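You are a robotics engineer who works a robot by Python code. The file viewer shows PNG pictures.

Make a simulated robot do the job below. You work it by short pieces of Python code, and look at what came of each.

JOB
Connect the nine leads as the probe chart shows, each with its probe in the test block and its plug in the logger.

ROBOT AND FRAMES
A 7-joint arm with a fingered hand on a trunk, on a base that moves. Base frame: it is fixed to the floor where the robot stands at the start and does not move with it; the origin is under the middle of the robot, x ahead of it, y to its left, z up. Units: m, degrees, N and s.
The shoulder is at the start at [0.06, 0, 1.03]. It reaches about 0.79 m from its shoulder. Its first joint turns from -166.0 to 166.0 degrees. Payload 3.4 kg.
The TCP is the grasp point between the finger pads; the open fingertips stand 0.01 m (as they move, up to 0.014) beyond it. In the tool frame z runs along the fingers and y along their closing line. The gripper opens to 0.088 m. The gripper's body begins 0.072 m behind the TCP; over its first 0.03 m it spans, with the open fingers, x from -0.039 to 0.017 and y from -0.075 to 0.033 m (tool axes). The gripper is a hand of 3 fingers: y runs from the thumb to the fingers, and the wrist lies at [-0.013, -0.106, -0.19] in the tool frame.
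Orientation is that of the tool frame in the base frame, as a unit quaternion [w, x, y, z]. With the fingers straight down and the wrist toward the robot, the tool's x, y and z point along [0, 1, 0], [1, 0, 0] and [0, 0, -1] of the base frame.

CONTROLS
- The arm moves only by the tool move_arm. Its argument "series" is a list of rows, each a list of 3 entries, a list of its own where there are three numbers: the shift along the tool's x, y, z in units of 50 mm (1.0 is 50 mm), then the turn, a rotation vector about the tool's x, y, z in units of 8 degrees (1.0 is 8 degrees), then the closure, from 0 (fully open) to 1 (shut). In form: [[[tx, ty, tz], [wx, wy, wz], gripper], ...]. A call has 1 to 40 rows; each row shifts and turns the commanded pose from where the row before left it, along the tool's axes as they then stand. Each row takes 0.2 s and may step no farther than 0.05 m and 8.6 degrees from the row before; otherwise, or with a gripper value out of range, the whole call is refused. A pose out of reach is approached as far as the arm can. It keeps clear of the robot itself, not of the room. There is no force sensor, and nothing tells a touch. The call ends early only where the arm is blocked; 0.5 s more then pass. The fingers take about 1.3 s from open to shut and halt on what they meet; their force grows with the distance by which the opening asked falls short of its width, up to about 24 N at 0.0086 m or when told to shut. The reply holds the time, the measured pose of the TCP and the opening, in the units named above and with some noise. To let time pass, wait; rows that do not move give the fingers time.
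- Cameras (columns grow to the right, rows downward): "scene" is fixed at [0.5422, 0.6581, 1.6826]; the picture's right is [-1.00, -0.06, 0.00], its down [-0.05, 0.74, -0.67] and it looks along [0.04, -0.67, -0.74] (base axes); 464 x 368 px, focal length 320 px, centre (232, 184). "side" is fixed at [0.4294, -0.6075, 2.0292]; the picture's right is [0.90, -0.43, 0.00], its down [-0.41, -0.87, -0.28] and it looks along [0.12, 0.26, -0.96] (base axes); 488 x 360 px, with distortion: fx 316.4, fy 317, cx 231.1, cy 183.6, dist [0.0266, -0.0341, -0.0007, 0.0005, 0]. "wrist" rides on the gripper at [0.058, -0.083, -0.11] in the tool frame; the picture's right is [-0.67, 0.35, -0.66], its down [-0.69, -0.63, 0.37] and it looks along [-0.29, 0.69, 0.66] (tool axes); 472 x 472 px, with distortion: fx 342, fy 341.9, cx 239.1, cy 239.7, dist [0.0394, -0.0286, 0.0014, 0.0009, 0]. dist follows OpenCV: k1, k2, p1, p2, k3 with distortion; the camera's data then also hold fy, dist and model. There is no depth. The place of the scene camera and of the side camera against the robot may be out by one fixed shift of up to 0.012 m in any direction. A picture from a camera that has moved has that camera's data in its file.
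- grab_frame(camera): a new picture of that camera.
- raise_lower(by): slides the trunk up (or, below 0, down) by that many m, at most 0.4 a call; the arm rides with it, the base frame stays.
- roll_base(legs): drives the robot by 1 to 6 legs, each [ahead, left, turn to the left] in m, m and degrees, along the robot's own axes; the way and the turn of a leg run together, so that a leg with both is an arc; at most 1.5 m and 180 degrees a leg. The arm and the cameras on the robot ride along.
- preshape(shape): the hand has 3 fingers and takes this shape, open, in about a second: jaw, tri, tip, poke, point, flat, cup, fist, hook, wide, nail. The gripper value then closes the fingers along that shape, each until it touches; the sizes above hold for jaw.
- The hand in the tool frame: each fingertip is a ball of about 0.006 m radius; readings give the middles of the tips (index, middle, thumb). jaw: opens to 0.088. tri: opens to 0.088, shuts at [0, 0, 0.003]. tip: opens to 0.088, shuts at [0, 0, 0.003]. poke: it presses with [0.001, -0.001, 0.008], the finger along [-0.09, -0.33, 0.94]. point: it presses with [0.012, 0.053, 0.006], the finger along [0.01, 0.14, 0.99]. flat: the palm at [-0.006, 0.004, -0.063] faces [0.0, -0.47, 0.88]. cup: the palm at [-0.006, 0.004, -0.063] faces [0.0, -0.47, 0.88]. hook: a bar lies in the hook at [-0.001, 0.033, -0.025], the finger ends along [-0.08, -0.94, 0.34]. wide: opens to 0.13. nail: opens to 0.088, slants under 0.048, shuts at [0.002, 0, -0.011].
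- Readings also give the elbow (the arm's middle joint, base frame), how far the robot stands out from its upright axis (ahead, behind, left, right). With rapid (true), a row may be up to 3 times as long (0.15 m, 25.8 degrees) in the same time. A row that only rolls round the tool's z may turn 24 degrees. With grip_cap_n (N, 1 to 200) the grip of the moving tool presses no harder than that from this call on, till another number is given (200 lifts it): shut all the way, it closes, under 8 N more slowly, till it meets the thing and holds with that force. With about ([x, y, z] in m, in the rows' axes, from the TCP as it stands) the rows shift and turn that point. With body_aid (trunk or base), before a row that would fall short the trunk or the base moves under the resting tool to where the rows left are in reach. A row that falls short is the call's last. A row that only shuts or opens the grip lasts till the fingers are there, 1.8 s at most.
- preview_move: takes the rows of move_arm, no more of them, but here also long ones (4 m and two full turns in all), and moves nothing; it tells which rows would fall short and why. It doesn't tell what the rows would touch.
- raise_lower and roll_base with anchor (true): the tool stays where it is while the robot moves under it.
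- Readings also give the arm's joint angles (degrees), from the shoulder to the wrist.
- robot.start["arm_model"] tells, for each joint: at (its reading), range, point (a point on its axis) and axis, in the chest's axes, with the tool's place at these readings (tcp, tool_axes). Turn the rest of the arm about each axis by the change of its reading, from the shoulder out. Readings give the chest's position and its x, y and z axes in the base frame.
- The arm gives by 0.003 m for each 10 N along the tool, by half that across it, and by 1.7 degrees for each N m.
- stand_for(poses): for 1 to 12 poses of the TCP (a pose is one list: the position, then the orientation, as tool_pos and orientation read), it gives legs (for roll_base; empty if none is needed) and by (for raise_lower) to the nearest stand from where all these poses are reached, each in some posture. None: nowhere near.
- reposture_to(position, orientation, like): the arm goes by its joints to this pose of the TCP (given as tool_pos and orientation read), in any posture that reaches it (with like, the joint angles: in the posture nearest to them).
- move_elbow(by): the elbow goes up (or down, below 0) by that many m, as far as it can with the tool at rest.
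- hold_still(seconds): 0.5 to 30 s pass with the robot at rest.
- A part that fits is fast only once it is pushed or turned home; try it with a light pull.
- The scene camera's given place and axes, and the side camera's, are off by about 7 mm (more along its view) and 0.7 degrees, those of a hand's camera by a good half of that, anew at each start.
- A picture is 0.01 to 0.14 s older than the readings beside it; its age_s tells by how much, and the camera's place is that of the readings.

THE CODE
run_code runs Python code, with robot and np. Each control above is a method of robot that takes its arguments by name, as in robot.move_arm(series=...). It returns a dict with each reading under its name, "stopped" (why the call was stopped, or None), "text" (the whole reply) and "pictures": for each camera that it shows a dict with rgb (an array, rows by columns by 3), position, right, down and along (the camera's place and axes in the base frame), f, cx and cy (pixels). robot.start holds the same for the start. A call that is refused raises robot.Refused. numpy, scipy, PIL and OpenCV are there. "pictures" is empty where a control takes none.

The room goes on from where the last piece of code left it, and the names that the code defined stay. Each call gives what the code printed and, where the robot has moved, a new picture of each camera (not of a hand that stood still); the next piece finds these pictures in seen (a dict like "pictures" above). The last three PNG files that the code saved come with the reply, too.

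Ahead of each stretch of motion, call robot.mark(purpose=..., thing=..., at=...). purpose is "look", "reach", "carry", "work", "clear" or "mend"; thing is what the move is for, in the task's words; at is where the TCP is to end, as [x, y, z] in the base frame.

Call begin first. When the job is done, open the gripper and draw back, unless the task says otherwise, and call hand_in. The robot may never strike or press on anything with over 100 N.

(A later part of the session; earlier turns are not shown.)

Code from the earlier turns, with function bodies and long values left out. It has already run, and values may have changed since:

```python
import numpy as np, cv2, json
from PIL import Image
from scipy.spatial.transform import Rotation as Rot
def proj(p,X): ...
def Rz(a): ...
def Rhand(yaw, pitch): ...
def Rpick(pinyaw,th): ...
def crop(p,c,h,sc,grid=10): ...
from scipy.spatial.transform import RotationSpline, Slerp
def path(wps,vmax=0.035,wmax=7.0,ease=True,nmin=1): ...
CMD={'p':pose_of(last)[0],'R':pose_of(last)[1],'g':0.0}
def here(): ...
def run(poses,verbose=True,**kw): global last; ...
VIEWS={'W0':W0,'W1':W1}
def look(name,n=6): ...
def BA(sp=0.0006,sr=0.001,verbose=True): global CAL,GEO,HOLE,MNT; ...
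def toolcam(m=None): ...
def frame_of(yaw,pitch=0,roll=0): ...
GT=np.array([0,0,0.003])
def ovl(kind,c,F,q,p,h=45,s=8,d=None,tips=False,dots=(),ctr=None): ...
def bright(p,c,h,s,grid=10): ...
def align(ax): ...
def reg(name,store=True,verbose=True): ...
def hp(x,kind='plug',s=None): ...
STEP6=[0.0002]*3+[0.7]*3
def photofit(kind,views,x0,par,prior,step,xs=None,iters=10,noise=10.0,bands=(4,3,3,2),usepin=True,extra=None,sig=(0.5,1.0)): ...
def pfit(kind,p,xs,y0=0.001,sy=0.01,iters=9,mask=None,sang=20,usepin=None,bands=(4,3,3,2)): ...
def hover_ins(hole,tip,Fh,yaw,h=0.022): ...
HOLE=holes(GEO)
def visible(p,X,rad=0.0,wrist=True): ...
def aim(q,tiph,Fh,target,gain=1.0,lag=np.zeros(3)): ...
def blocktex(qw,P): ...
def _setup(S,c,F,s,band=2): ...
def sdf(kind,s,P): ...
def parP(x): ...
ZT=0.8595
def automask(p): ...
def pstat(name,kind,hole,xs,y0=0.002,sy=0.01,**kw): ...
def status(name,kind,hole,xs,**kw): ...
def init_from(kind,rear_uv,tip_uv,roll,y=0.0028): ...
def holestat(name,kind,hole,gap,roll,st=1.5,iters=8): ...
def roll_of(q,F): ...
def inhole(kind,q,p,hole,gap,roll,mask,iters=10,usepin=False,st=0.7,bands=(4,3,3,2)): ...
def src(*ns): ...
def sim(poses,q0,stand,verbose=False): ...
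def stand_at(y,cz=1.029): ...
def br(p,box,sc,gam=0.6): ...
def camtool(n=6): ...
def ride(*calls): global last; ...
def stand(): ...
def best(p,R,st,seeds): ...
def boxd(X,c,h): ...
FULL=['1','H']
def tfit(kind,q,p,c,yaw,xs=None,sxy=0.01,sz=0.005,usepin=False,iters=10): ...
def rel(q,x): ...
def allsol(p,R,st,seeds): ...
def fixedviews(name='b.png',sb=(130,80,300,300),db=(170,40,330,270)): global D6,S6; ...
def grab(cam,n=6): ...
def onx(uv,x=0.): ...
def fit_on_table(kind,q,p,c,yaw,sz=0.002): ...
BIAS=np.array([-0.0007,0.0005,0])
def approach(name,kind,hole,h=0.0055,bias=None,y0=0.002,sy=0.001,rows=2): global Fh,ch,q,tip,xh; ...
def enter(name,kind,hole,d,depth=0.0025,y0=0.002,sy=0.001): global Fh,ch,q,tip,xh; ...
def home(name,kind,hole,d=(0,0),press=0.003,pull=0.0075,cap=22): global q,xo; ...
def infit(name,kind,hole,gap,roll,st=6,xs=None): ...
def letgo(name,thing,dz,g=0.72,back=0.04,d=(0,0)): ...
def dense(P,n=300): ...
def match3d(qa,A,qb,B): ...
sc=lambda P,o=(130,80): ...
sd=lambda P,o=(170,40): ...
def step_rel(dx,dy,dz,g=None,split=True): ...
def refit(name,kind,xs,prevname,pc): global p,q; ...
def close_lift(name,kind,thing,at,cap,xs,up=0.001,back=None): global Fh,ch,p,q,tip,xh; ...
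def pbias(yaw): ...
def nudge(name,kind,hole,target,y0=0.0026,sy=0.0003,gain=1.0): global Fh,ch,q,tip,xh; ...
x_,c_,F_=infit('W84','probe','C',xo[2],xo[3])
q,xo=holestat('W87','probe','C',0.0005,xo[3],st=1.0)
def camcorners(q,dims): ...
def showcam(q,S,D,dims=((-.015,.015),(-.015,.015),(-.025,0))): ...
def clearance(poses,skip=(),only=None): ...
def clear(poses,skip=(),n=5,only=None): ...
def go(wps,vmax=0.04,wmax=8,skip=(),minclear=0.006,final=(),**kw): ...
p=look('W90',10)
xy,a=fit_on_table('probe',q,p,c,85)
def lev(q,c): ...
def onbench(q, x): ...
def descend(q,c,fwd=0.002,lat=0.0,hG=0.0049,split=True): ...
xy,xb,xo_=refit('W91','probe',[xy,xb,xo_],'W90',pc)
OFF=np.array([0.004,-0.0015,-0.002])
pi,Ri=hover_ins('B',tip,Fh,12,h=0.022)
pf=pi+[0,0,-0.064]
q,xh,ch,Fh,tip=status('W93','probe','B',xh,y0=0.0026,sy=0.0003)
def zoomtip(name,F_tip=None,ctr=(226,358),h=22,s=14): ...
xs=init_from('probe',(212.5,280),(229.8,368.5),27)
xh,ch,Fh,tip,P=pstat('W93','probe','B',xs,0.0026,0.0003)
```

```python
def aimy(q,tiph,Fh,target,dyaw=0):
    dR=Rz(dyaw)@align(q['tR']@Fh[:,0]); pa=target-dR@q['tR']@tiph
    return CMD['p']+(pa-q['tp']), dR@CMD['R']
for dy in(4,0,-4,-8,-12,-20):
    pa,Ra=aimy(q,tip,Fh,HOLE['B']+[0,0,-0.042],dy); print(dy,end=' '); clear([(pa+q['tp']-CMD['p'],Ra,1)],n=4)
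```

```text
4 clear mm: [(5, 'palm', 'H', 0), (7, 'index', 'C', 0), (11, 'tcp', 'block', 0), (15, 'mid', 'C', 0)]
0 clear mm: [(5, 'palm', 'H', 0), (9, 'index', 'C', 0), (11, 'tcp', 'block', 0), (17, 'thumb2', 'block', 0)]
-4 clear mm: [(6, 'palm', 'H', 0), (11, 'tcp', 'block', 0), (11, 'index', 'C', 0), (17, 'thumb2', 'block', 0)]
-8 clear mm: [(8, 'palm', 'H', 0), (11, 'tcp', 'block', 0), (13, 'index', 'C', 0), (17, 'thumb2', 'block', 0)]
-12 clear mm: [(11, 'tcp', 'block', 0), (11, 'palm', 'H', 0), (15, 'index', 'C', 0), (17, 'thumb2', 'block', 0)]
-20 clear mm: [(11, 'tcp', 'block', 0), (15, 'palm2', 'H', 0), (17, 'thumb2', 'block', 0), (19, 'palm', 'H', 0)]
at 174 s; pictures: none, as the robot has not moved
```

```python
def approach(name,kind,hole,h=0.0055,bias=None,y0=0.002,sy=0.001,dyaw=0,lag=(0,0,0)):
    global q,xh,ch,Fh,tip
    pa,Ra=aimy(q,tip,Fh,HOLE[hole]+(BIAS if bias is None else bias)+[0,0,h],dyaw); pa=pa-np.array(lag); p0,R0,g=here()
    n=max(2,int(np.ceil(np.degrees(Rot.from_matrix(Ra@R0.T).magnitude())/5))); sl=Slerp([0,1],Rot.from_matrix([R0,Ra]))
    ps=[]
    for k in range(1,n+1):
        f=min(1,k/(n-0.6)) if k<n else 1; ps.append((np.r_[(p0+(pa-p0)*f)[:2],p0[2]+(pa[2]-p0[2])*k/n],sl(f).as_matrix(),1))
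    run(ps); q,xh,ch,Fh,tip=status(name,kind,hole,xh,y0=y0,sy=sy)
    if kind=='probe':
        a=np.array(Image.open('a.png')); b=zoomtip(name,(Fh,tip),s=11); Image.fromarray(np.hstack([a,np.pad(b,((0,len(a)-len(b)),(0,0),(0,0)))])).save('a.png')
approach('W94','probe','B',h=0.0062,bias=pbias(2),y0=0.0026,sy=0.0003,dyaw=-10,lag=(-0.002,-0.0005,0))
```

```text
[3 rows] t=175.1 stop=None pos=[ 0.8279 -0.0459  0.9954] err_mm=[ 5.3 -1.3  1.3] err_deg=[0.21 0.26 0.01] gap=0.0125 J=[-57.0, 62.0, -62.3, 92.0, -26.0, 15.7, 154.5] cz=1.0998
W94 cam in tool [ 0.0588 -0.082  -0.1092] rot diff [0.07 0.12 0.09]
 tp-cmd [ 6.6 -1.6  1.1]
mm [ 5.5  2.6 -1.2] deg [21.5 -7.9  0.2] sd [0.4 0.3 0.1] [0.6 0.3 0.3] rms 1.25 tip [58.9  1.4  6.1]
  W94 tip-hole [ 0.8 -3.1  6.3] axis [ 0.001 -0.068 -0.998] sight line meets top at [ 3.3 -6.9] thumb (array([-1,  0]), 0.94)
at 175 s; pictures: scene, wrist, side
```

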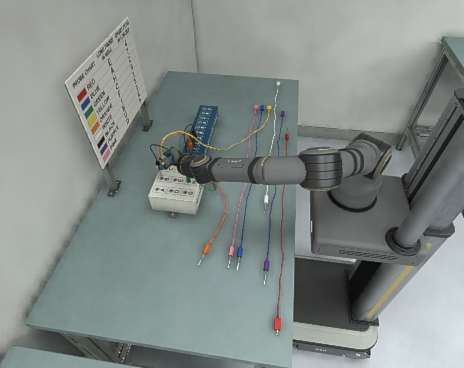

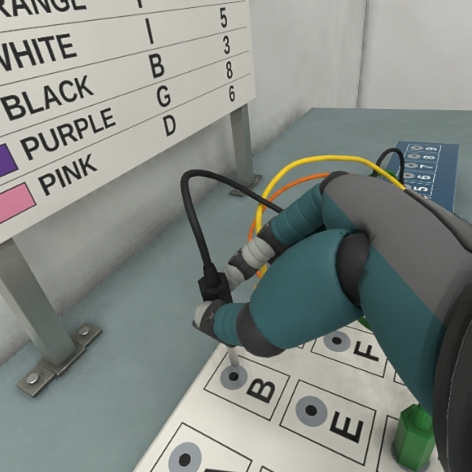

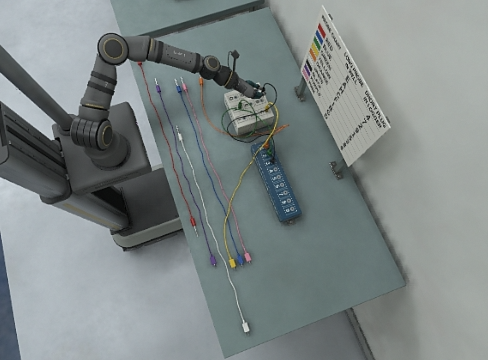

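```python
def probepic(name):
    a=ovl('probe',ch,Fh,toolcam(),VIEWS[name],60,5,None,False,[q['tR'].T@(HOLE[CURH]-q['tp'])],np.array([218,318])); b=zoomtip(name,(Fh,tip),ctr=np.round(proj(toolcam(),tip)[0]+[0,-3]),s=13)
    h=max(len(a),len(b)); Image.fromarray(np.hstack([np.pad(i,((0,h-len(i)),(0,0),(0,0))) for i in(a,b)])).save('a.png')
CURH='B'; probepic('W94')
_st=status
def status(name,kind,hole,xs,**kw):
    global q,xh,ch,Fh,tip,CURH
    q,xh,ch,Fh,tip=_st(name,kind,hole,xs,**kw); CURH=hole
    if kind=='probe': probepic(name)
    return q,xh,ch,Fh,tip
def approach(name,kind,hole,h=0.0055,bias=None,y0=0.002,sy=0.001,dyaw=0,lag=(0,0,0),nmin=2):
    global q,xh,ch,Fh,tip
    pa,Ra=aimy(q,tip,Fh,HOLE[hole]+(BIAS if bias is None else bias)+[0,0,h],dyaw); pa=pa-np.array(lag); p0,R0,g=here()
    n=max(nmin,int(np.ceil(np.degrees(Rot.from_matrix(Ra@R0.T).magnitude())/5))); sl=Slerp([0,1],Rot.from_matrix([R0,Ra]))
    ps=[]
    for k in range(1,n+1):
        f=min(1,k/(n-0.6)) if k<n else 1; ps.append((np.r_[(p0+(pa-p0)*f)[:2],p0[2]+(pa[2]-p0[2])*k/n],sl(f).as_matrix(),1))
    run(ps); q,xh,ch,Fh,tip=status(name,kind,hole,xh,y0=y0,sy=sy)
```

```text
at 175 s; pictures: a.png
```

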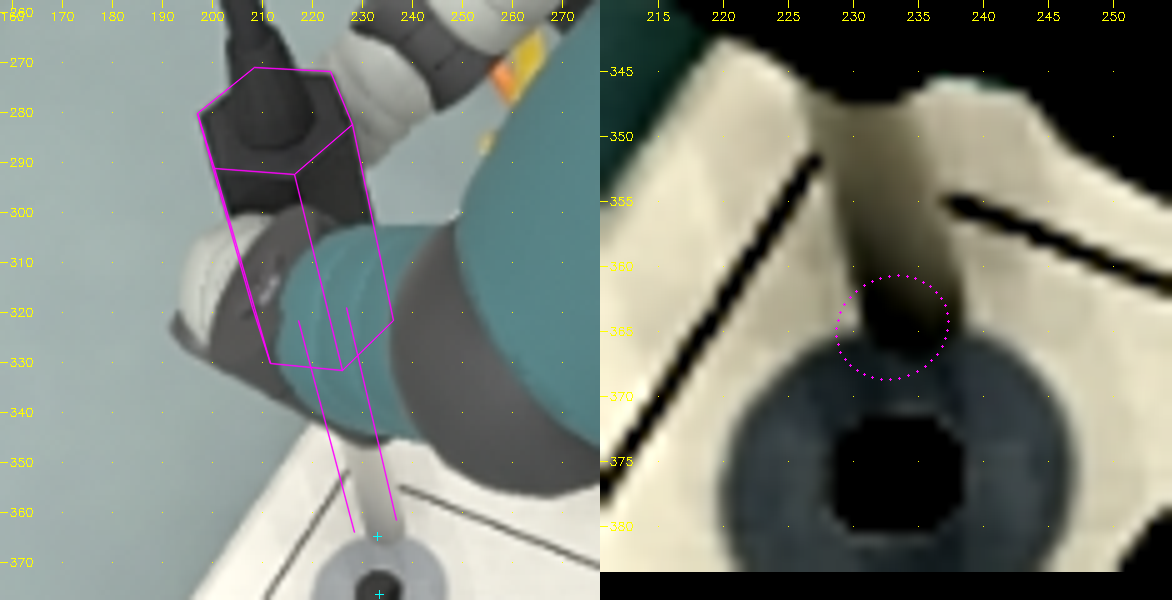

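```python
def zoomtip(name,F_tip=None,ctr=(226,358),h=22,s=14,lohi=None):
    p=VIEWS[name]; x0,y0=int(ctr[0]-h),int(ctr[1]-h); b=p['f32'][y0:y0+2*h,x0:x0+2*h]; lo,hi=lohi or (np.percentile(b,12),np.percentile(b,99.5))
    pp=dict(p); pp['rgb']=np.clip((p['f32']-lo)/(hi-lo)*230+20,0,255).astype(np.uint8); a=crop(pp,ctr,h,s,5)
    if F_tip is not None:
        F,t=F_tip; qt=toolcam(); cc=t-F[:,0]*0.0025; u0=proj(qt,cc)[0]; r_=342*0.0025/((cc-qt['position'])@qt['along'])
        for an in np.linspace(0,2*np.pi,36): cv2.circle(a,tuple(((u0+r_*np.array([np.cos(an),np.sin(an)])-[x0,y0]+.5)*s).astype(int)),1,(255,0,255),-1)
    return a
print(VIEWS['W94']['f32'][385,225],VIEWS['W94']['f32'][368,235],VIEWS['W94']['f32'][360,234])
x81=pstat('W81','probe','C',np.array([.0024,.0027,-.001,21.7,-3.4,-2.9]),0.0026,0.0003)
Image.fromarray(np.hstack([zoomtip('W94',None,(234,366),18,16,(90,160)),zoomtip('W94',(Fh,tip),(234,366),18,16,(30,190)),zoomtip('W81',(x81[2],x81[3]),(224,360),18,16,(30,190))])).save('a.png')
```

```text
[ 99.7 102.8 102.8] [92.1 95.  95.3] [100.5  99.9  94.2]
mm [ 2.4  2.7 -1. ] deg [21.6 -3.4 -2.9] sd [0.4 0.2 0.1] [0.6 0.1 0.1] rms 1.46 tip [56.2 -0.6  1.6]
  W81 tip-hole [-1.3  0.9  4.5] axis [-0.    0.01 -1.  ] sight line meets top at [ 0.  -1.5] thumb (array([ 0, -3]), 0.93)
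at 175 s; pictures: a.png
```

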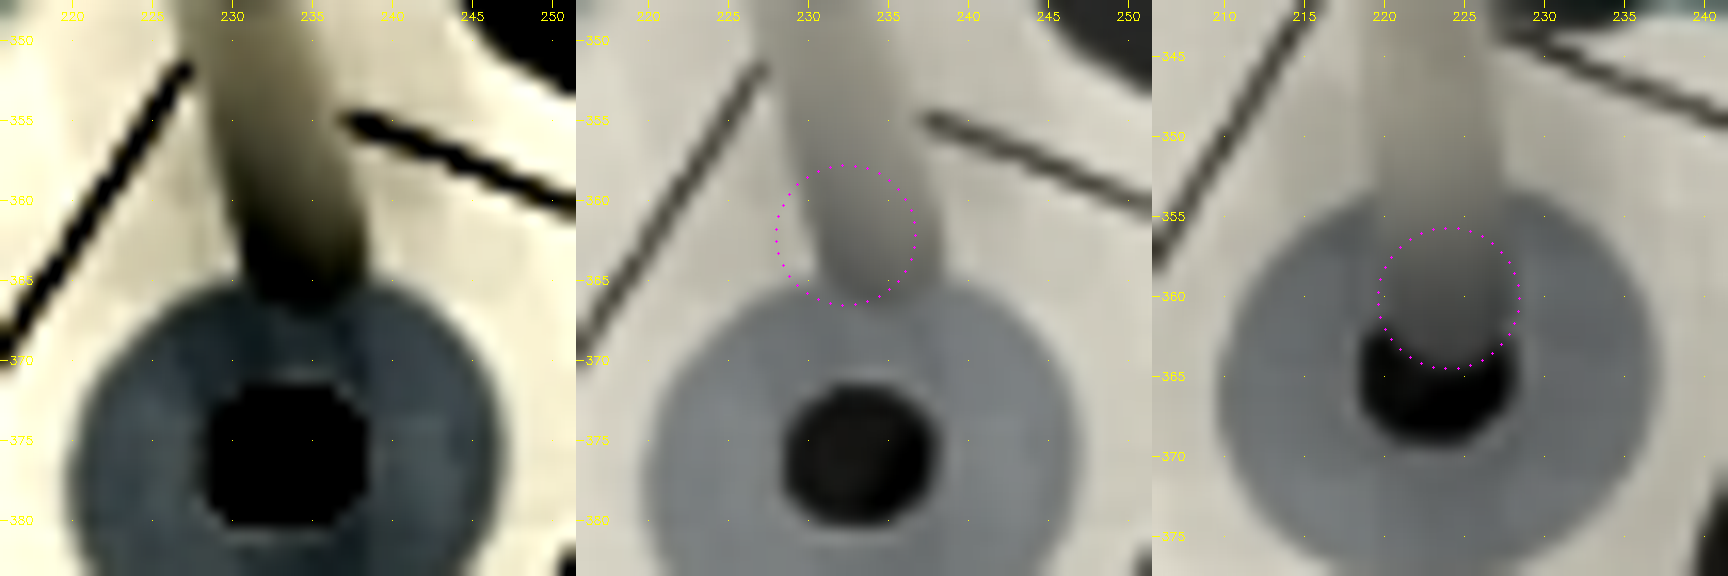

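```python
def tipfit(name,hole,uv,xs=None,y0=0.0026,sy=0.0003,su=0.15):
    global q,xh,ch,Fh,tip,CURH
    p=VIEWS[name]; q=CAL[name]; qt=toolcam(); CURH=hole
    def ex(x):
        c,F,s=hp(x,'probe'); return (proj(qt,c+F[:,0]*(s['L']/2+s['pin']-0.0025))[0]-uv)/su
    x,sd_,e,PH=photofit('probe',[(qt,p,automask(p))],[0,y0,0,0,0,0],lambda x:[hp(x,'probe')],[.02,sy,.02,30,20,20],STEP6,xs=xh if xs is None else xs,iters=10,usepin=False,extra=ex)
    xh=x; ch,Fh,s=hp(x,'probe'); tip=ch+Fh[:,0]*(s['L']/2+s['pin'])
    tw=q['tp']+q['tR']@tip; d=tw-q['position']; d/=np.linalg.norm(d); e_=tw-HOLE[hole]
    print('mm',(x[:3]*1000).round(1),'deg',x[3:].round(1),'rms',round(e,2),'tip-hole',(e_*1000).round(1),'axis',(q['tR']@Fh[:,0]).round(3),'sight',((e_-d*e_[2]/d[2])[:2]*1000).round(1)); probepic(name)
tipfit('W94','B',np.array([234.4,362.8]))
```

```text
mm [ 5.5  2.6 -0.9] deg [22.6 -8.9  0.4] rms 1.15 tip-hole [-0.4 -3.2  6.2] axis [-0.016 -0.068 -0.998] sight [ 2. -7.]
at 175 s; pictures: a.png
```

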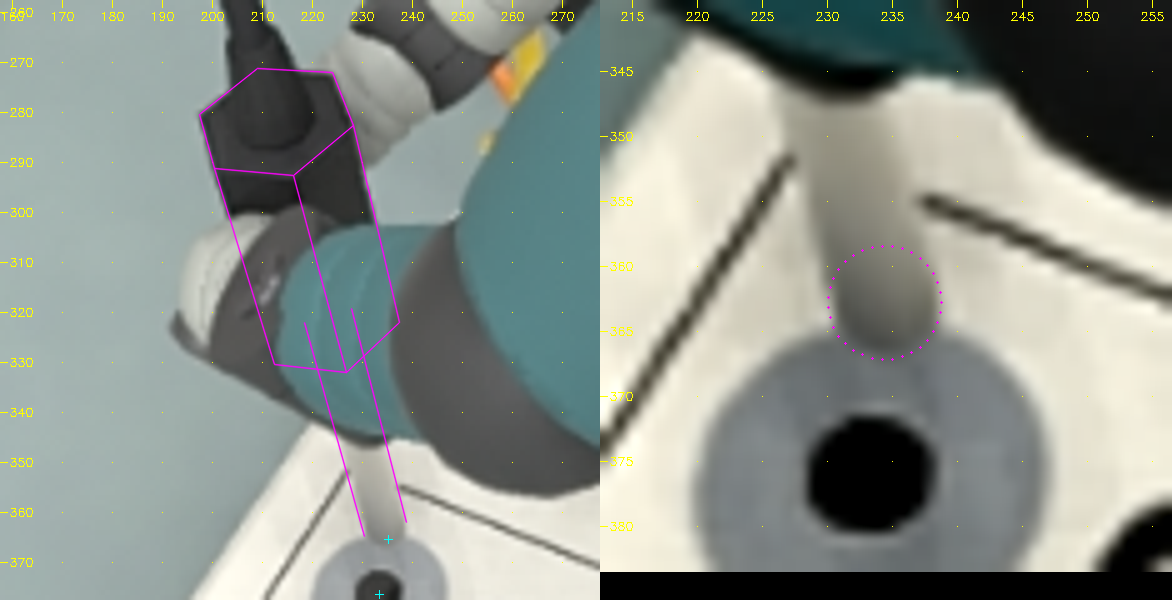

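```python
approach('W95','probe','B',h=0.005,bias=pbias(2),y0=0.0026,sy=0.0003,nmin=1)
```

```text
[1 rows] t=175.9 stop=None pos=[ 0.8261 -0.0471  0.9935] err_mm=[ 4.8 -2.4  0.3] err_deg=[ 0.28  0.19 -0.14] gap=0.0125 J=[-56.3, 60.1, -61.3, 93.5, -24.7, 13.4, 155.0] cz=1.0998
W95 cam in tool [ 0.0571 -0.0833 -0.1093] rot diff [ 0.07 -0.01  0.09]
 tp-cmd [ 5.5 -2.1 -0.2]
mm [ 5.5  2.7 -0.8] deg [23.  -9.1  0.6] sd [0.4 0.3 0.1] [0.6 0.2 0.2] rms 1.2 tip [58.8  1.6  7.6]
  W95 tip-hole [-1.9  0.2  3.7] axis [-0.001 -0.001 -1.   ] sight line meets top at [-0.5 -1.7] thumb (array([-1,  0]), 0.94)
at 176 s; pictures: scene, wrist, side, a.png
```

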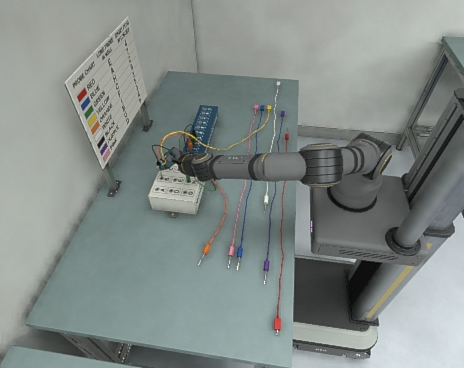

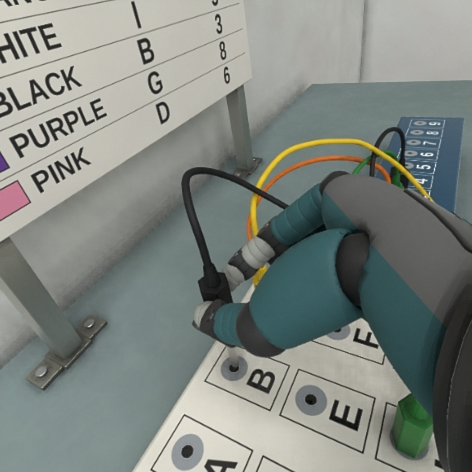

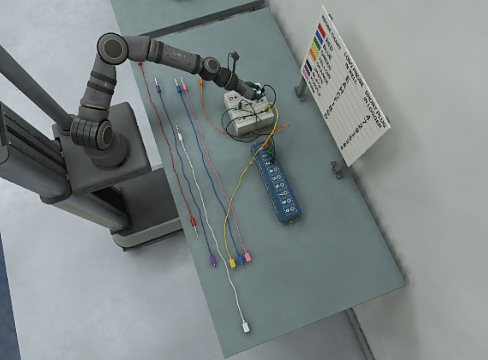

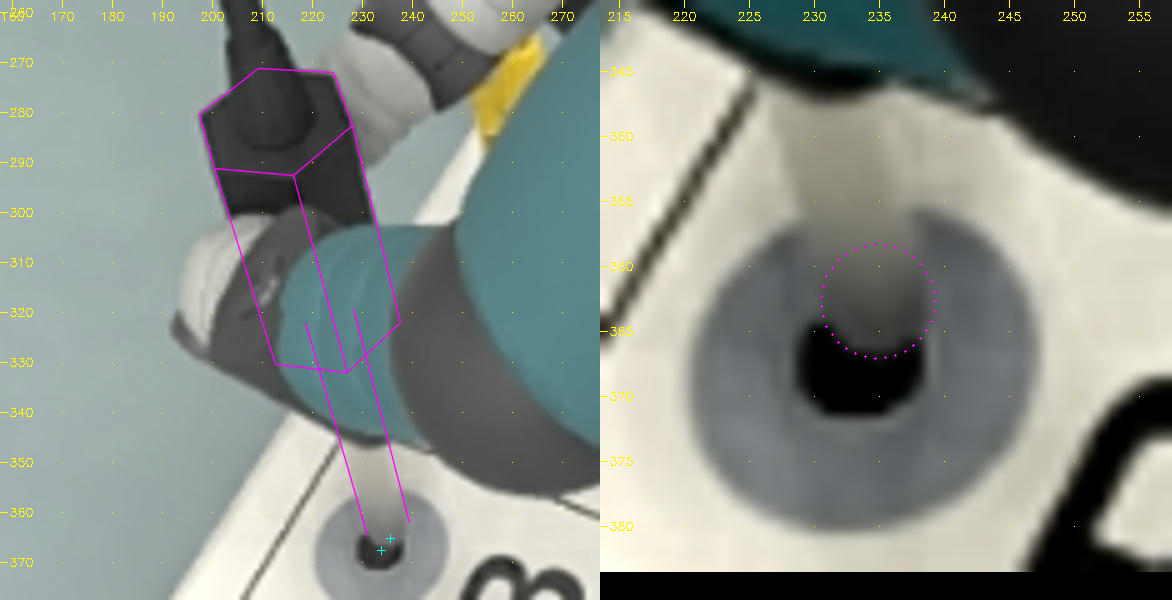

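```python
def enter(name,kind,hole,d,depth=0.0025,y0=0.002,sy=0.001,first=0.003):
    global q,xh,ch,Fh,tip
    h=(q['tp']+q['tR']@tip-HOLE[hole])[2]; p0,R0,_=here(); d=np.r_[d,0]
    run([(p0+d+[0,0,-min(first,max(0,h-0.0042))],R0,1),(p0+d+[0,0,-h+0.0015],R0,1),(p0+d+[0,0,-h-depth],R0,1)])
    q,xh,ch,Fh,tip=status(name,kind,hole,xh,y0=y0,sy=sy)
robot.mark(purpose='work',thing='black probe in well B',at=list(HOLE['B']+[0,0,0.02]))
enter('W96','probe','B',[0.0016,0.0004],depth=0.002,y0=0.0026,sy=0.0003)
```

```text
[3 rows] t=177.1 stop=None pos=[ 0.8283 -0.0449  0.9867] err_mm=[ 5.4 -0.6 -0.8] err_deg=[ 0.02  0.03 -0.14] gap=0.0125 J=[-56.7, 62.5, -62.2, 93.0, -19.8, 12.7, 152.2] cz=1.1003
W96 cam in tool [ 0.0577 -0.0819 -0.1115] rot diff [-0.13 -0.03 -0.02]
 tp-cmd [ 5.4 -1.5 -0.7]
mm [ 5.4  2.7 -0.8] deg [22.6 -8.4  1.6] sd [0.4 0.3 0.1] [0.5 0.3 0.3] rms 1.23 tip [58.7  2.6  7.2]
  W96 tip-hole [ 0.1  0.1 -2.3] axis [ 0.008 -0.021 -1.   ] sight line meets top at [-0.8  1.4] thumb (array([ 0, -1]), 0.95)
at 177 s; pictures: scene, wrist, side, a.png
```

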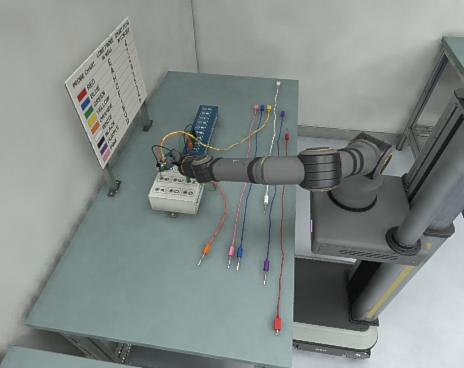

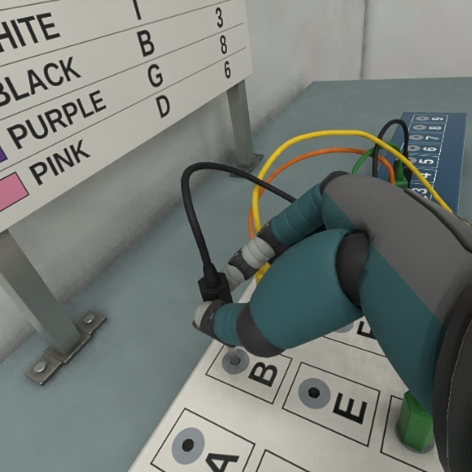

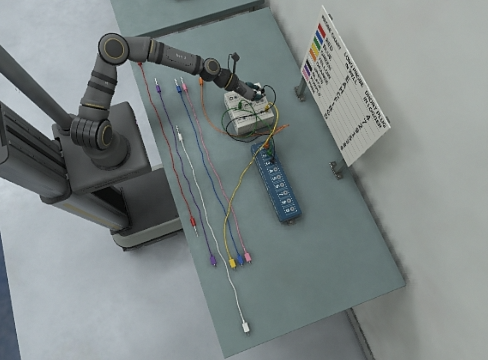

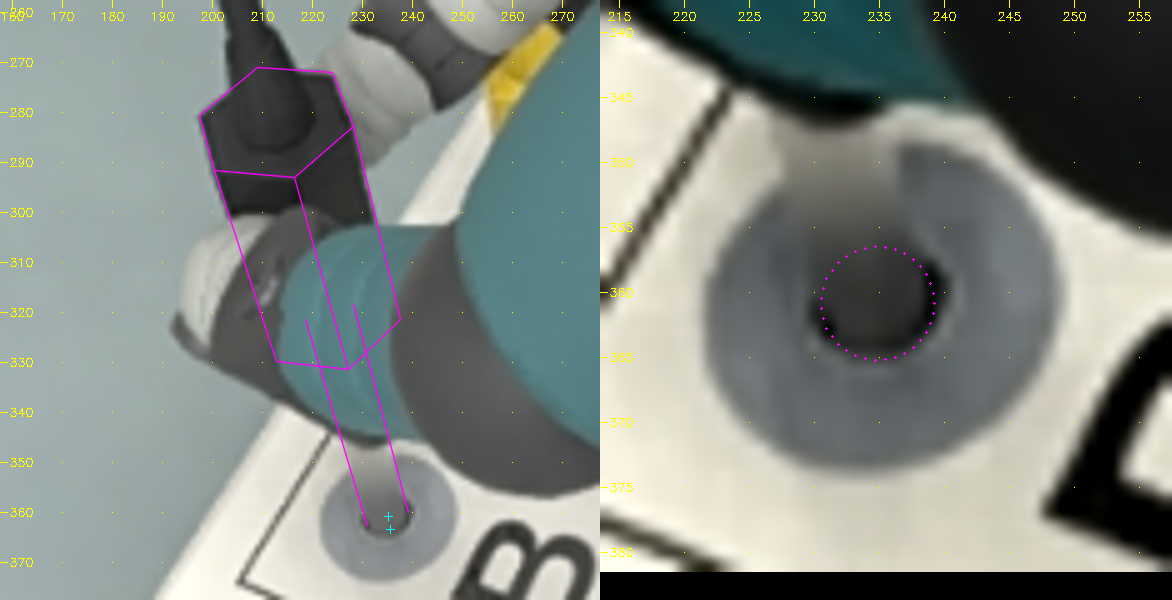

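```python
def slide(name,hole,d,dist=0.027):
    global q,xo,x_
    h=(q['tp']+q['tR']@tip-HOLE[hole])[2]; p0,R0,_=here(); d=np.r_[d,0]; ro=roll_of(q,Fh)
    run([(p0+d+[0,0,-z*dist/0.027],R0,1) for z in(0.006,0.016,0.027)],grip_cap_n=16)
    q,xo=holestat(name,'probe',hole,0.04+h-dist+0.003,ro,st=1.5); x_,c_,F_=infit(name,'probe',hole,xo[2],xo[3]); return (c_-HOLE[hole])[:2]
e=slide('W97','B',[0,-0.0005])
```

```text
[3 rows] t=178.2 stop=None pos=[ 0.8248 -0.0471  0.9622] err_mm=[ 1.9 -2.3  1.7] err_deg=[ 0.23 -0.12 -0.03] gap=0.0101 J=[-56.8, 67.1, -62.5, 93.2, -17.9, 10.4, 154.6] cz=1.1004
W97 cam in tool [ 0.0583 -0.0825 -0.1084] rot diff [ 0.05  0.12 -0.03]
 tp-cmd [ 3.7 -3.   1.8]
  try 17.7 1.23  try 18.7 1.09
 in hole: lateral [-0.1  0.1] gap mm 18.7 +- 0.5 roll,tilt [-202.8   -1.    -1.8] rms 1.09 centre in F0 [ 0.1  1.5 -2.7]
 thumb (array([ 0, -4]), 0.95)
 free tilt: lat [0.  0.2] gap 19.4 ang [-202.8   -1.3   -2. ] sd [0.6 0.6 0.5] rms 1.09 centre off axis [-1.6  1.2] in F0 [-0.7  0.9 -2.3]
at 178 s; pictures: scene, wrist, side, a.png
```

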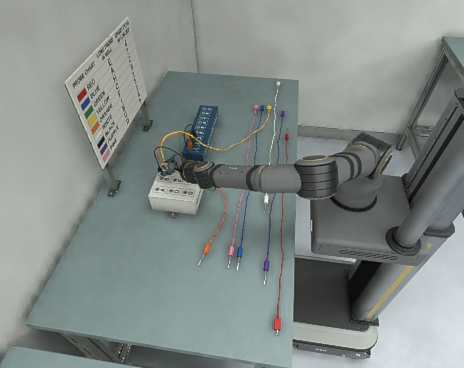

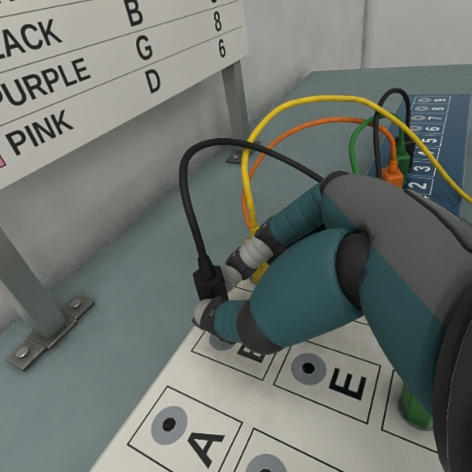

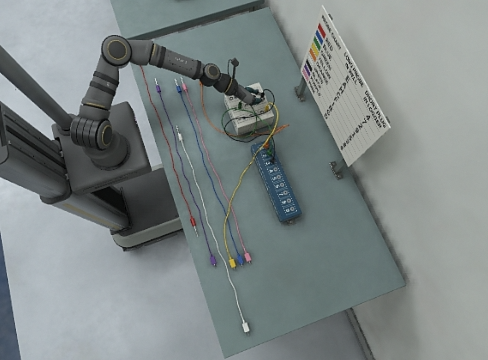

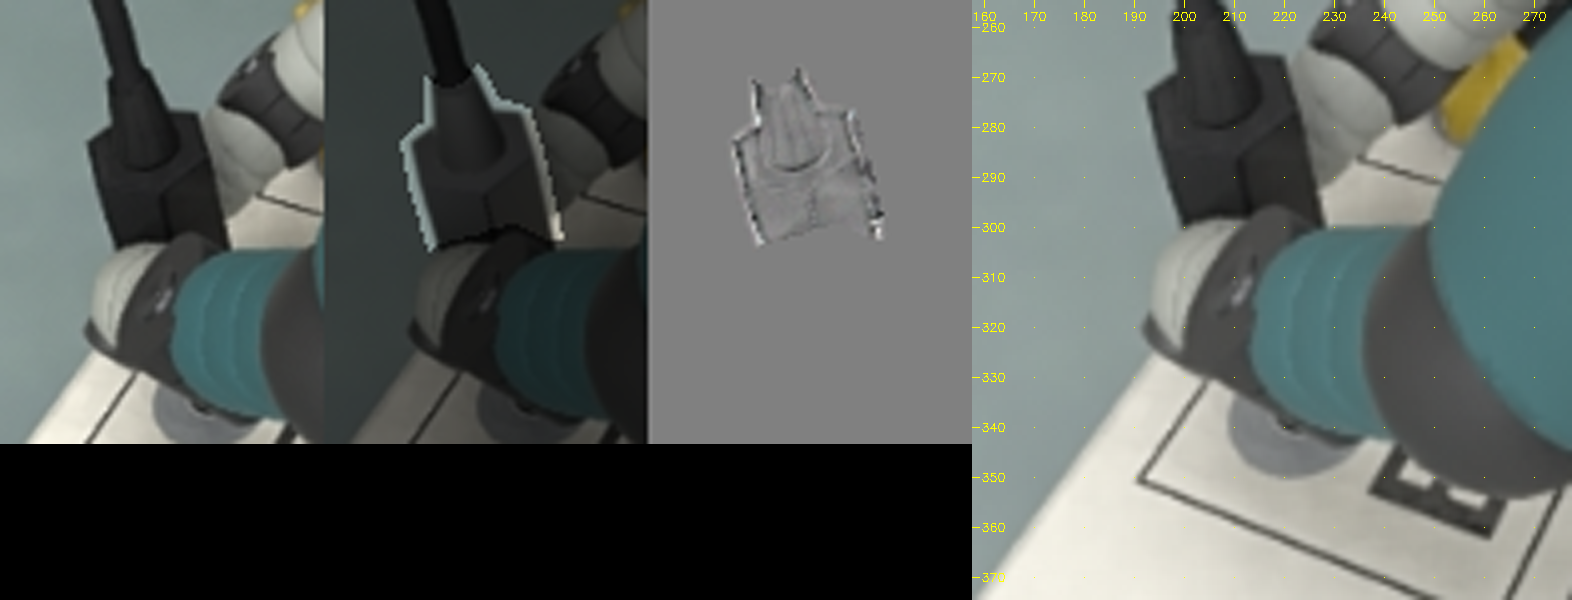

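```python
def press(name,kind,hole,d,dist,cap=20):
    global q,xo,x_
    p0,R0,_=here(); d=np.r_[d,0]; n=max(1,int(np.ceil((dist-0.0045)/0.009)))
    zs=list(np.linspace(0,dist-0.0045,n+1)[1:])+[dist] if dist>0.006 else [dist]
    run([(p0+d+[0,0,-z],R0,1) for z in zs],grip_cap_n=cap)
    q,xo=holestat(name,kind,hole,0.0,xo[3],st=1.0); x_,c_,F_=infit(name,kind,hole,xo[2],xo[3])
press('W98','probe','B',[0.0013,0.0007],0.022)
```

```text
[3 rows] t=179.2 stop=None pos=[ 0.8264 -0.0463  0.9451] err_mm=[ 2.2 -2.2  6.6] err_deg=[-0.03  0.29 -0.04] gap=0.0086 J=[-56.5, 70.9, -62.6, 91.6, -12.3, 9.9, 151.9] cz=1.0993
W98 cam in tool [ 0.0565 -0.0824 -0.1097] rot diff [-0.   -0.02  0.18]
 tp-cmd [ 4.  -3.3  5.7]
  try 0.5 1.11  try 0.6 1.11
 in hole: lateral [-0.  0.] gap mm 0.5 +- 0.3 roll,tilt [-203.    -0.     0.4] rms 1.11 centre in F0 [ 0.1  2.4 -2.2]
 thumb (array([ 2, -7]), 0.96)
 free tilt: lat [-0.1  0. ] gap 0.5 ang [-202.9   -0.1    0.3] sd [0.6 0.6 0.5] rms 1.11 centre off axis [0.1 0.1] in F0 [ 0.   2.4 -2.2]
at 179 s; pictures: scene, wrist, side, a.png
```

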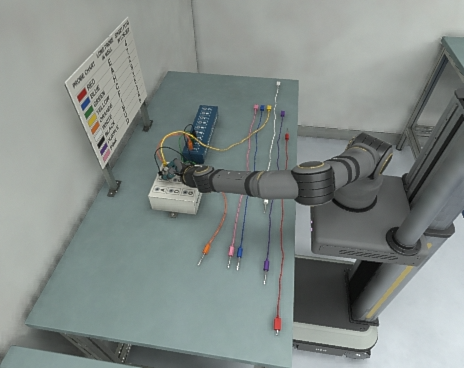

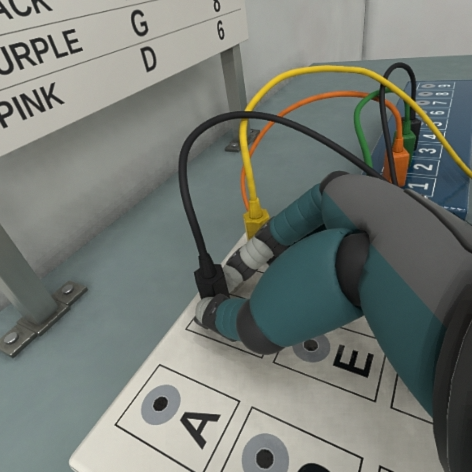

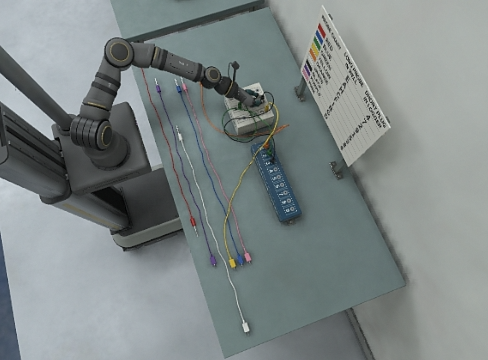

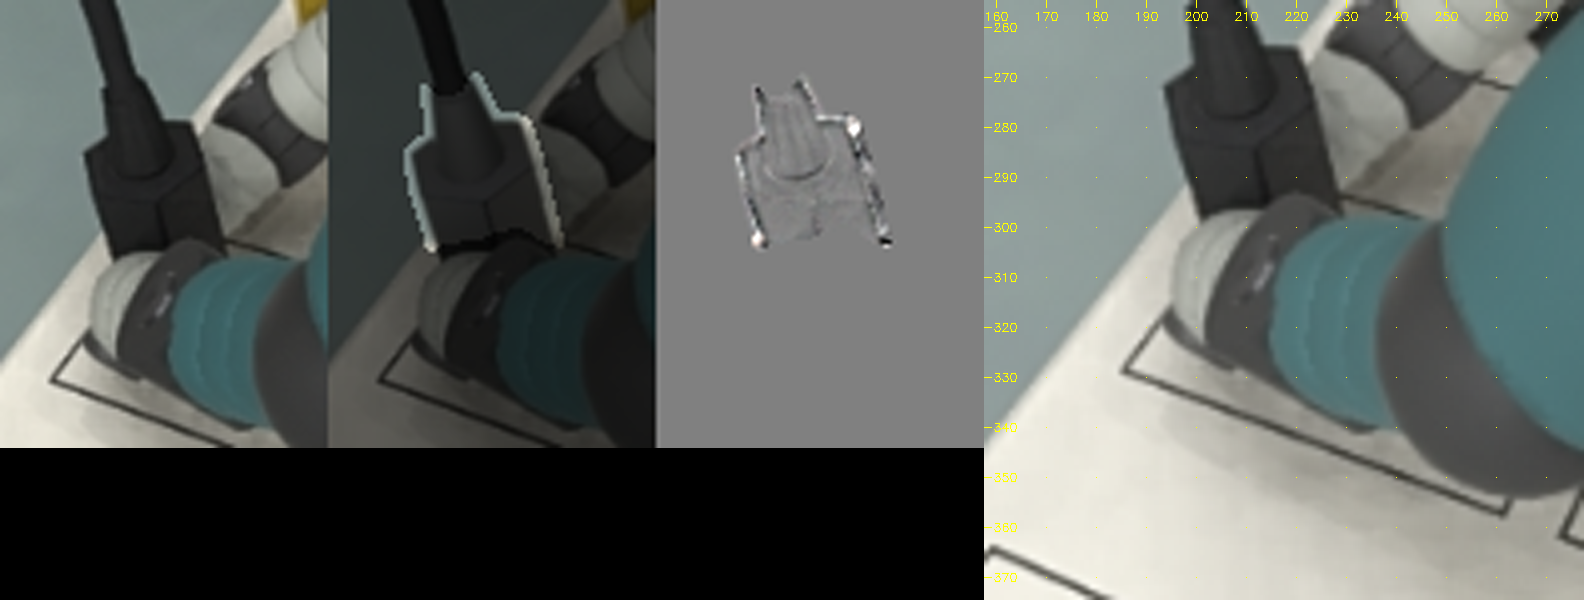

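```python
def letgo(name,thing,dz,g=0.72,back=0.04,d=(0,0),vec=None):
    p0,R0,_=here(); p1=p0+[d[0],d[1],dz]; pb=p1-R0[:,2]*back if vec is None else p1+np.array(vec)
    robot.mark(purpose='clear',thing=thing,at=list(pb))
    run([(p1,R0,1),(p1,R0,g)]+path([(p1,R0,g),(pb,R0,g)],vmax=0.025))
    look(name,12); return reg(name)
q=letgo('W99','black probe in well B',0.006,g=0.76,vec=(-0.035,0,0.055))
FULL.append('B')
for h in 'BCH': infit('W99','probe',h,0.0,{'B':-203,'C':-206,'H':-220}[h],st=1) if h!='H' else None
Image.fromarray(bright(VIEWS['W99'],(236,330),140,4,20)).save('a.png')
fixedviews(sb=(140,110,240,220),db=(205,70,300,170))
```

```text
[6 rows] t=181.7 stop=None pos=[ 0.7929 -0.0448  0.9991] err_mm=[ 3.7 -0.7 -0.4] err_deg=[ 0.22  0.29 -0.04] gap=0.0224 J=[-64.8, 60.1, -67.9, 103.1, -14.1, 9.5, 147.0] cz=1.0999
W99 cam in tool [ 0.0577 -0.0817 -0.1092] rot diff [ 0.13  0.   -0.01]
W99 reg 17 feats {} d [0.9 0.6 0.2] [ 0.01 -0.06 -0.04] sd [0.1 0.1 0.2] tp-cmd [ 5.1 -1.6 -0.7]
 free tilt: lat [-0.4  0.4] gap -0.5 ang [-204.5    0.4    1.1] sd [0.6 0.4 0.4] rms 1.25 centre off axis [0.3 0.1] in F0 [ 60.3   3.9 -27.2]
 free tilt: lat [0.4 0.1] gap 0.1 ang [-207.4   -0.5   -0.7] sd [1.2 0.5 0.4] rms 2.18 centre off axis [-0.   0.4] in F0 [ 59.8  51.3 -21.1]
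at 182 s; pictures: scene, wrist, side, a.png, b.png
```

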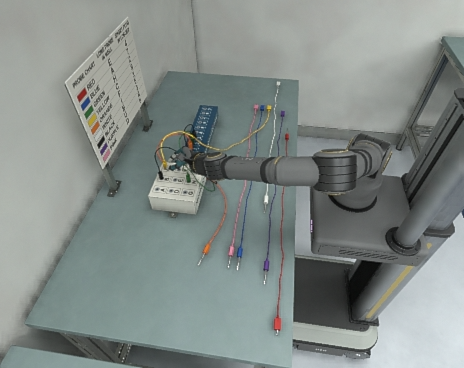

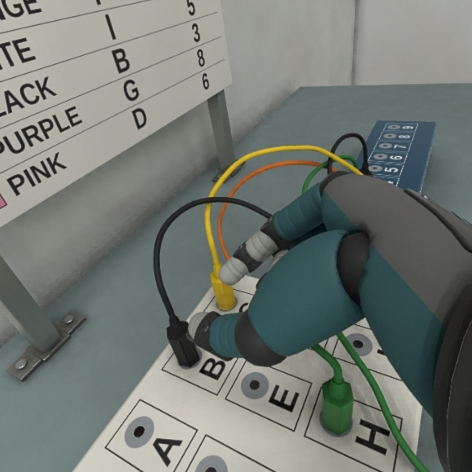

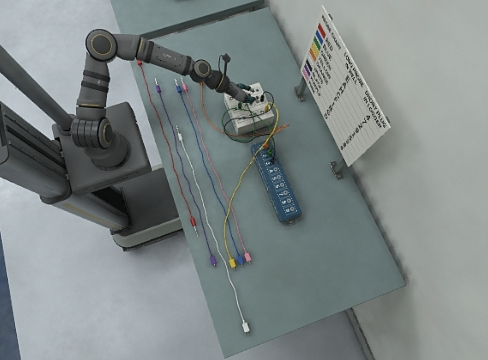

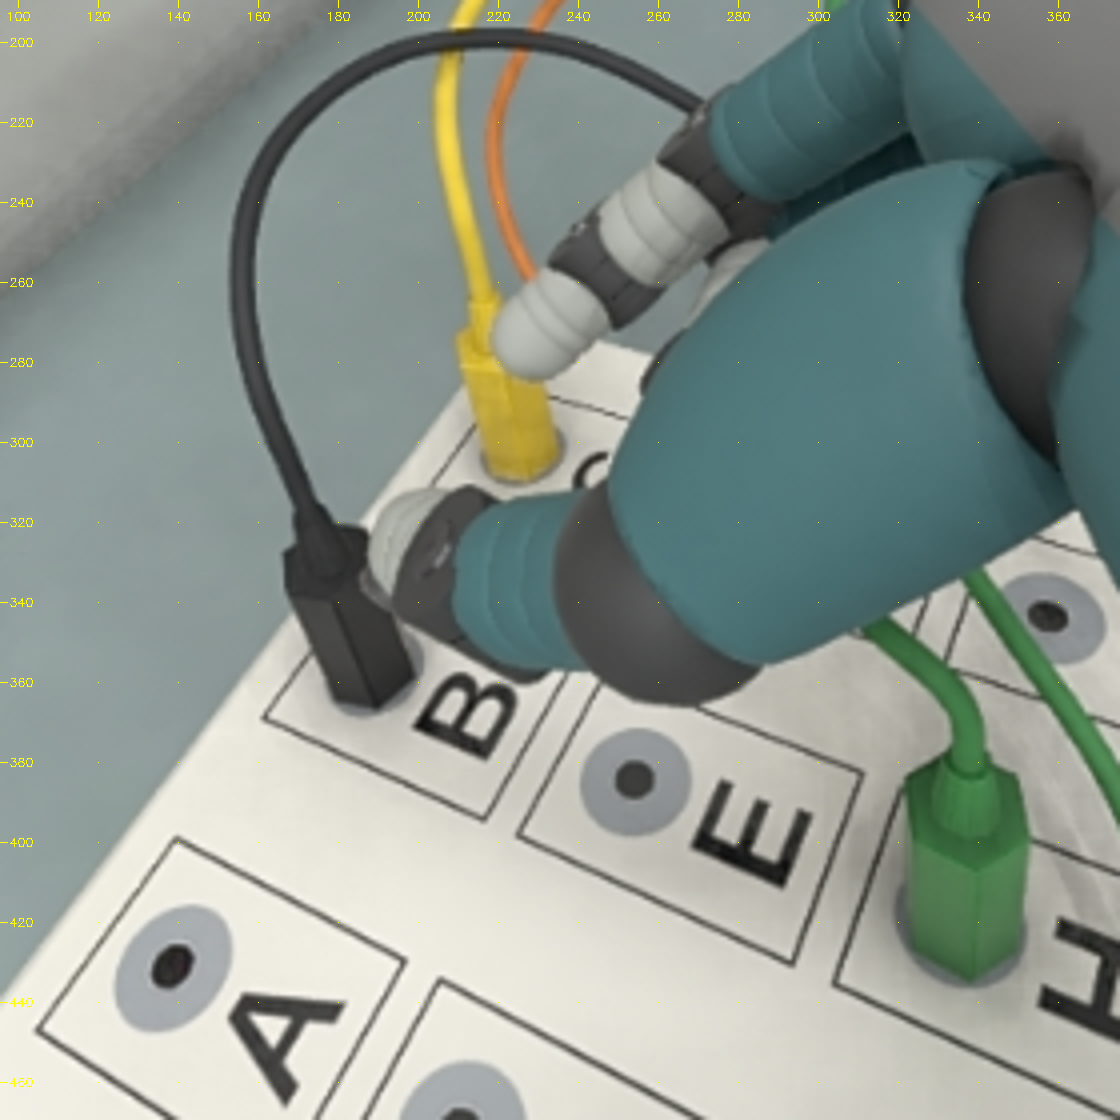

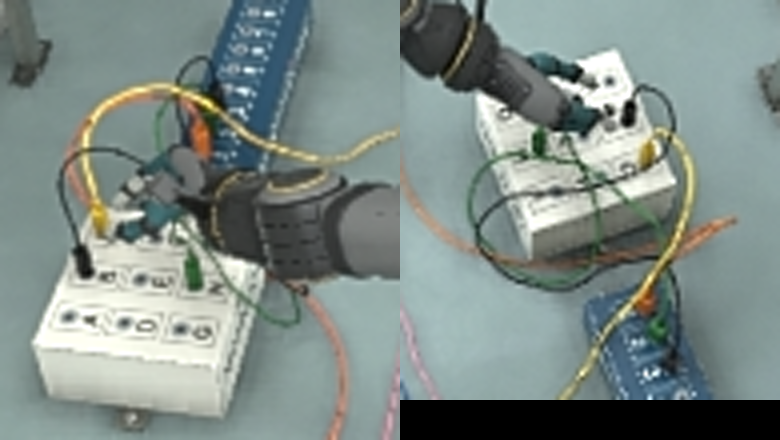

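```python
def pick_poses(c,yaw,hy,th=45,lat=0.0,h=0.017,off=None):
    Rg=Rpick(hy,th); F=frame_of(hy); G=np.r_[c[:2],ZT+0.0055]-F[:,0]*0.002-Rg[:,1]*lat
    pg=G-Rg@GT-(OFF if off is None else off); return pg+[0,0,h]-F[:,0]*0.003,pg,Rg
c=np.array([0.6605,0.1735]); OFF=np.array([0.004,-0.0015,0.0])
ph,pg,Rg=pick_poses(c,73,61,44,lat=0.001)
robot.mark(purpose='reach',thing='orange probe',at=list(ph))
go([(np.array([0.74,-0.02,1.04]),Rhand(-15,48),0.76),(np.array([0.66,0.07,1.02]),Rhand(-70,88),0.76),(ph+[-0.012,-0.022,0.04],Rhand(-113,126),0.76),(ph,Rg,0.76)],final=[(pg+OFF,Rg,0.76)])
p=look('W100',10); q=reg('W100')
xy,a=fit_on_table('probe',q,p,c,73); print((lev(q,xy)[0]*1000).round(1))
Image.fromarray(a).save('a.png'); fixedviews(sb=(140,110,240,220),db=(205,70,300,170))
```

```text
clear mm: [(16, 'tcp', 'table', 20), (17, 'cam', 'block', 20), (27, 'thumb2', 'table', 20), (32, 'flange', 'block', 20), (36, 'index', 'table', 20)]
clear mm: [(10, 'thumb2', 'table', 0), (12, 'cam', 'block', 0), (15, 'flange', 'block', 0), (19, 'index', 'table', 0), (24, 'thumb', 'table', 0)]
would fall short: row 12 (row 12: joint 6 at its end (1 is at the shoulder); short by 0.01 m and 7.0 degrees; another posture of the arm reaches the last pose; with body_aid the robot looks for a place from which the rows are in reach)
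fingertips at the last pose, as now bent (base frame): [[0.65, 0.178, 0.865], [0.655, 0.147, 0.901], [0.679, 0.161, 0.866]]
[ 0.779 -0.04   1.01 ] [-68.  56. -68. 104. -15.  16. 146.] 0.0 [0.36 0.18 1.23]
[ 0.759 -0.031  1.029] [-70.  51. -68. 101. -14.  30. 143.] 0.0 [0.34 0.17 1.26]
[ 0.743 -0.022  1.04 ] [-70.  48. -67.  97. -13.  43. 141.] 0.0 [0.34 0.16 1.26]
[ 0.73  -0.012  1.04 ] [-68.  47. -64.  92. -10.  54. 141.] 0.0 [0.34 0.16 1.27]
[ 0.717 -0.002  1.039] [-65.  47. -62.  87.  -6.  64. 140.] 0.0 [0.35 0.15 1.27]
[0.706 0.008 1.038] [-62.  48. -60.  81.  -2.  73. 141.] 0.0 [0.36 0.15 1.26]
[0.695 0.019 1.036] [-58.  49. -58.  75.   2.  82. 142.] 0.0 [0.37 0.15 1.26]
[0.686 0.029 1.033] [-54.  51. -56.  69.   6.  91. 143.] 0.0 [0.39 0.14 1.25]
[0.677 0.04  1.03 ] [-50.  53. -54.  63.  10.  99. 146.] 0.0 [0.4  0.13 1.24]
[0.67  0.05  1.027] [-45.  56. -52.  57.  15. 107. 149.] 0.0 [0.41 0.12 1.23]
[0.664 0.061 1.023] [-41.  59. -49.  50.  20. 114. 153.] 0.0 [0.43 0.11 1.22]
[0.659 0.072 1.019] [-22.  52.  -8.  48.  -0. 115. 171.] 3.9 [0.44 0.06 1.23]
[0.656 0.081 1.013] [-24.  53. -16.  48.  12. 115. 172.] 0.2 [0.44 0.06 1.23]
[0.652 0.091 1.005] [-26.  52. -23.  53.  23. 112. 172.] 0.0 [0.44 0.06 1.23]
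[0.649 0.1   0.994] [-27.  51. -27.  59.  31. 109. 172.] 0.0 [0.44 0.06 1.24]
[0.646 0.11  0.98 ] [-28.  50. -29.  65.  39. 105. 172.] 0.0 [0.43 0.06 1.24]
[0.644 0.12  0.965] [-26.  49. -27.  71.  44. 100. 171.] 0.0 [0.43 0.06 1.25]
[0.643 0.131 0.947] [-25.  49. -26.  76.  50.  96. 170.] 0.0 [0.43 0.06 1.25]
[0.642 0.144 0.928] [-23.  49. -24.  81.  56.  91. 168.] 0.0 [0.43 0.05 1.25]
[0.648 0.16  0.901] [-22.  51. -21.  85.  64.  86. 163.] 0.0 [0.44 0.05 1.24]
[0.654 0.168 0.884] [-21.  54. -19.  85.  67.  83. 160.] 0.0 [0.45 0.05 1.23]
Traceback (most recent call last):
  File "code164", line 7, in <module>
    go([(np.array([0.74,-0.02,1.04]),Rhand(-15,48),0.76),(np.array([0.66,0.07,1.02]),Rhand(-70,88),0.76),(ph+[-0.012,-0.022,0.04],Rhand(-113,126),0.76),(ph,Rg,0.76)],final=[(pg+OFF,Rg,0.76)])
    ~~^^^^^^^^^^^^^^^^^^^^^^^^^^^^^^^^^^^^^^^^^^^^^^^^^^^^^^^^^^^^^^^^^^^^^^^^^^^^^^^^^^^^^^^^^^^^^^^^^^^^^^^^^^^^^^^^^^^^^^^^^^^^^^^^^^^^^^^^^^^^^^^^^^^^^^^^^^^^^^^^^^^^^^^^^^^^^^^^^^^^^^^^^
  File "code148", line 25, in go
    if 'every row is in reach' not in t: print(t); sim(ps,last['joint angles'],stand(),True); raise RuntimeError('reach')
                                                                                              ^^^^^^^^^^^^^^^^^^^^^^^^^^^
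RuntimeError: reach
at 182 s; pictures: scene, wrist, side
```

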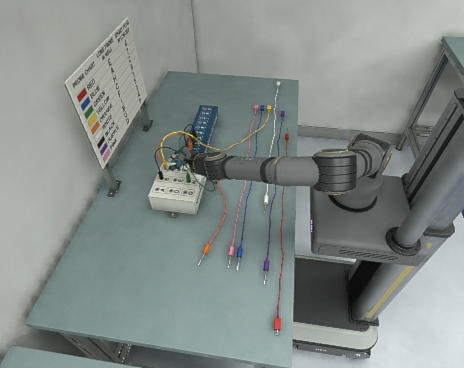

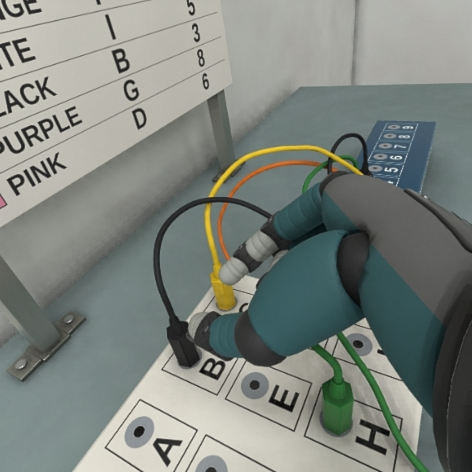

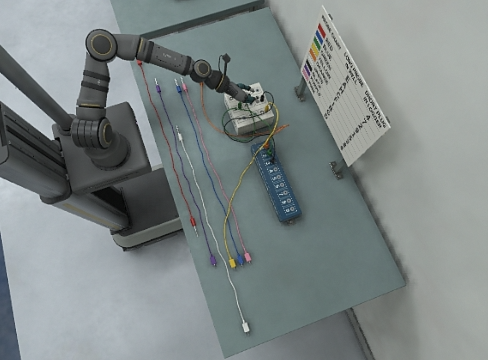

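```python
go([(np.array([0.73,-0.02,1.035]),Rhand(-12,52),0.76),(np.array([0.63,0.08,0.99]),Rhand(-65,102),0.76),(ph+[-0.014,-0.022,0.035],Rhand(-110,127),0.76),(ph,Rg,0.76)],final=[(pg+OFF,Rg,0.76)])
p=look('W100',10); q=reg('W100')
xy,a=fit_on_table('probe',q,p,c,73); print((lev(q,xy)[0]*1000).round(1))
Image.fromarray(a).save('a.png'); fixedviews(sb=(140,110,240,220),db=(205,70,300,170))
```

```text
clear mm: [(16, 'tcp', 'table', 20), (17, 'cam', 'block', 20), (27, 'thumb2', 'table', 20), (32, 'flange', 'block', 20), (36, 'index', 'table', 20)]
clear mm: [(10, 'thumb2', 'table', 0), (12, 'cam', 'block', 0), (15, 'flange', 'block', 0), (19, 'index', 'table', 0), (24, 'thumb', 'table', 0)]
[21 rows] t=186.5 stop=None pos=[0.6587 0.1689 0.8845] err_mm=[4.8 0.6 0.3] err_deg=[ 0.19  0.21 -0.06] gap=0.0223 J=[-28.2, 58.2, -30.4, 82.9, 75.8, 89.6, 158.8] cz=1.1022
W100 cam in tool [ 0.0598 -0.0838 -0.1092] rot diff [ 0.08 -0.02  0.09]
W100 no features; tp-cmd [ 4.9 -0.5 -1.6]
edge [ 0.6598  0.1748  0.8647 72.7352] 0.21 79  photo [ 0.6597  0.1749  0.8646 72.8548] sd [0.0001 0.0006 0.0003 0.1569] rms 1.55
[  4.5   2.6 -15.8]
at 187 s; pictures: scene, wrist, side, a.png, b.png
```

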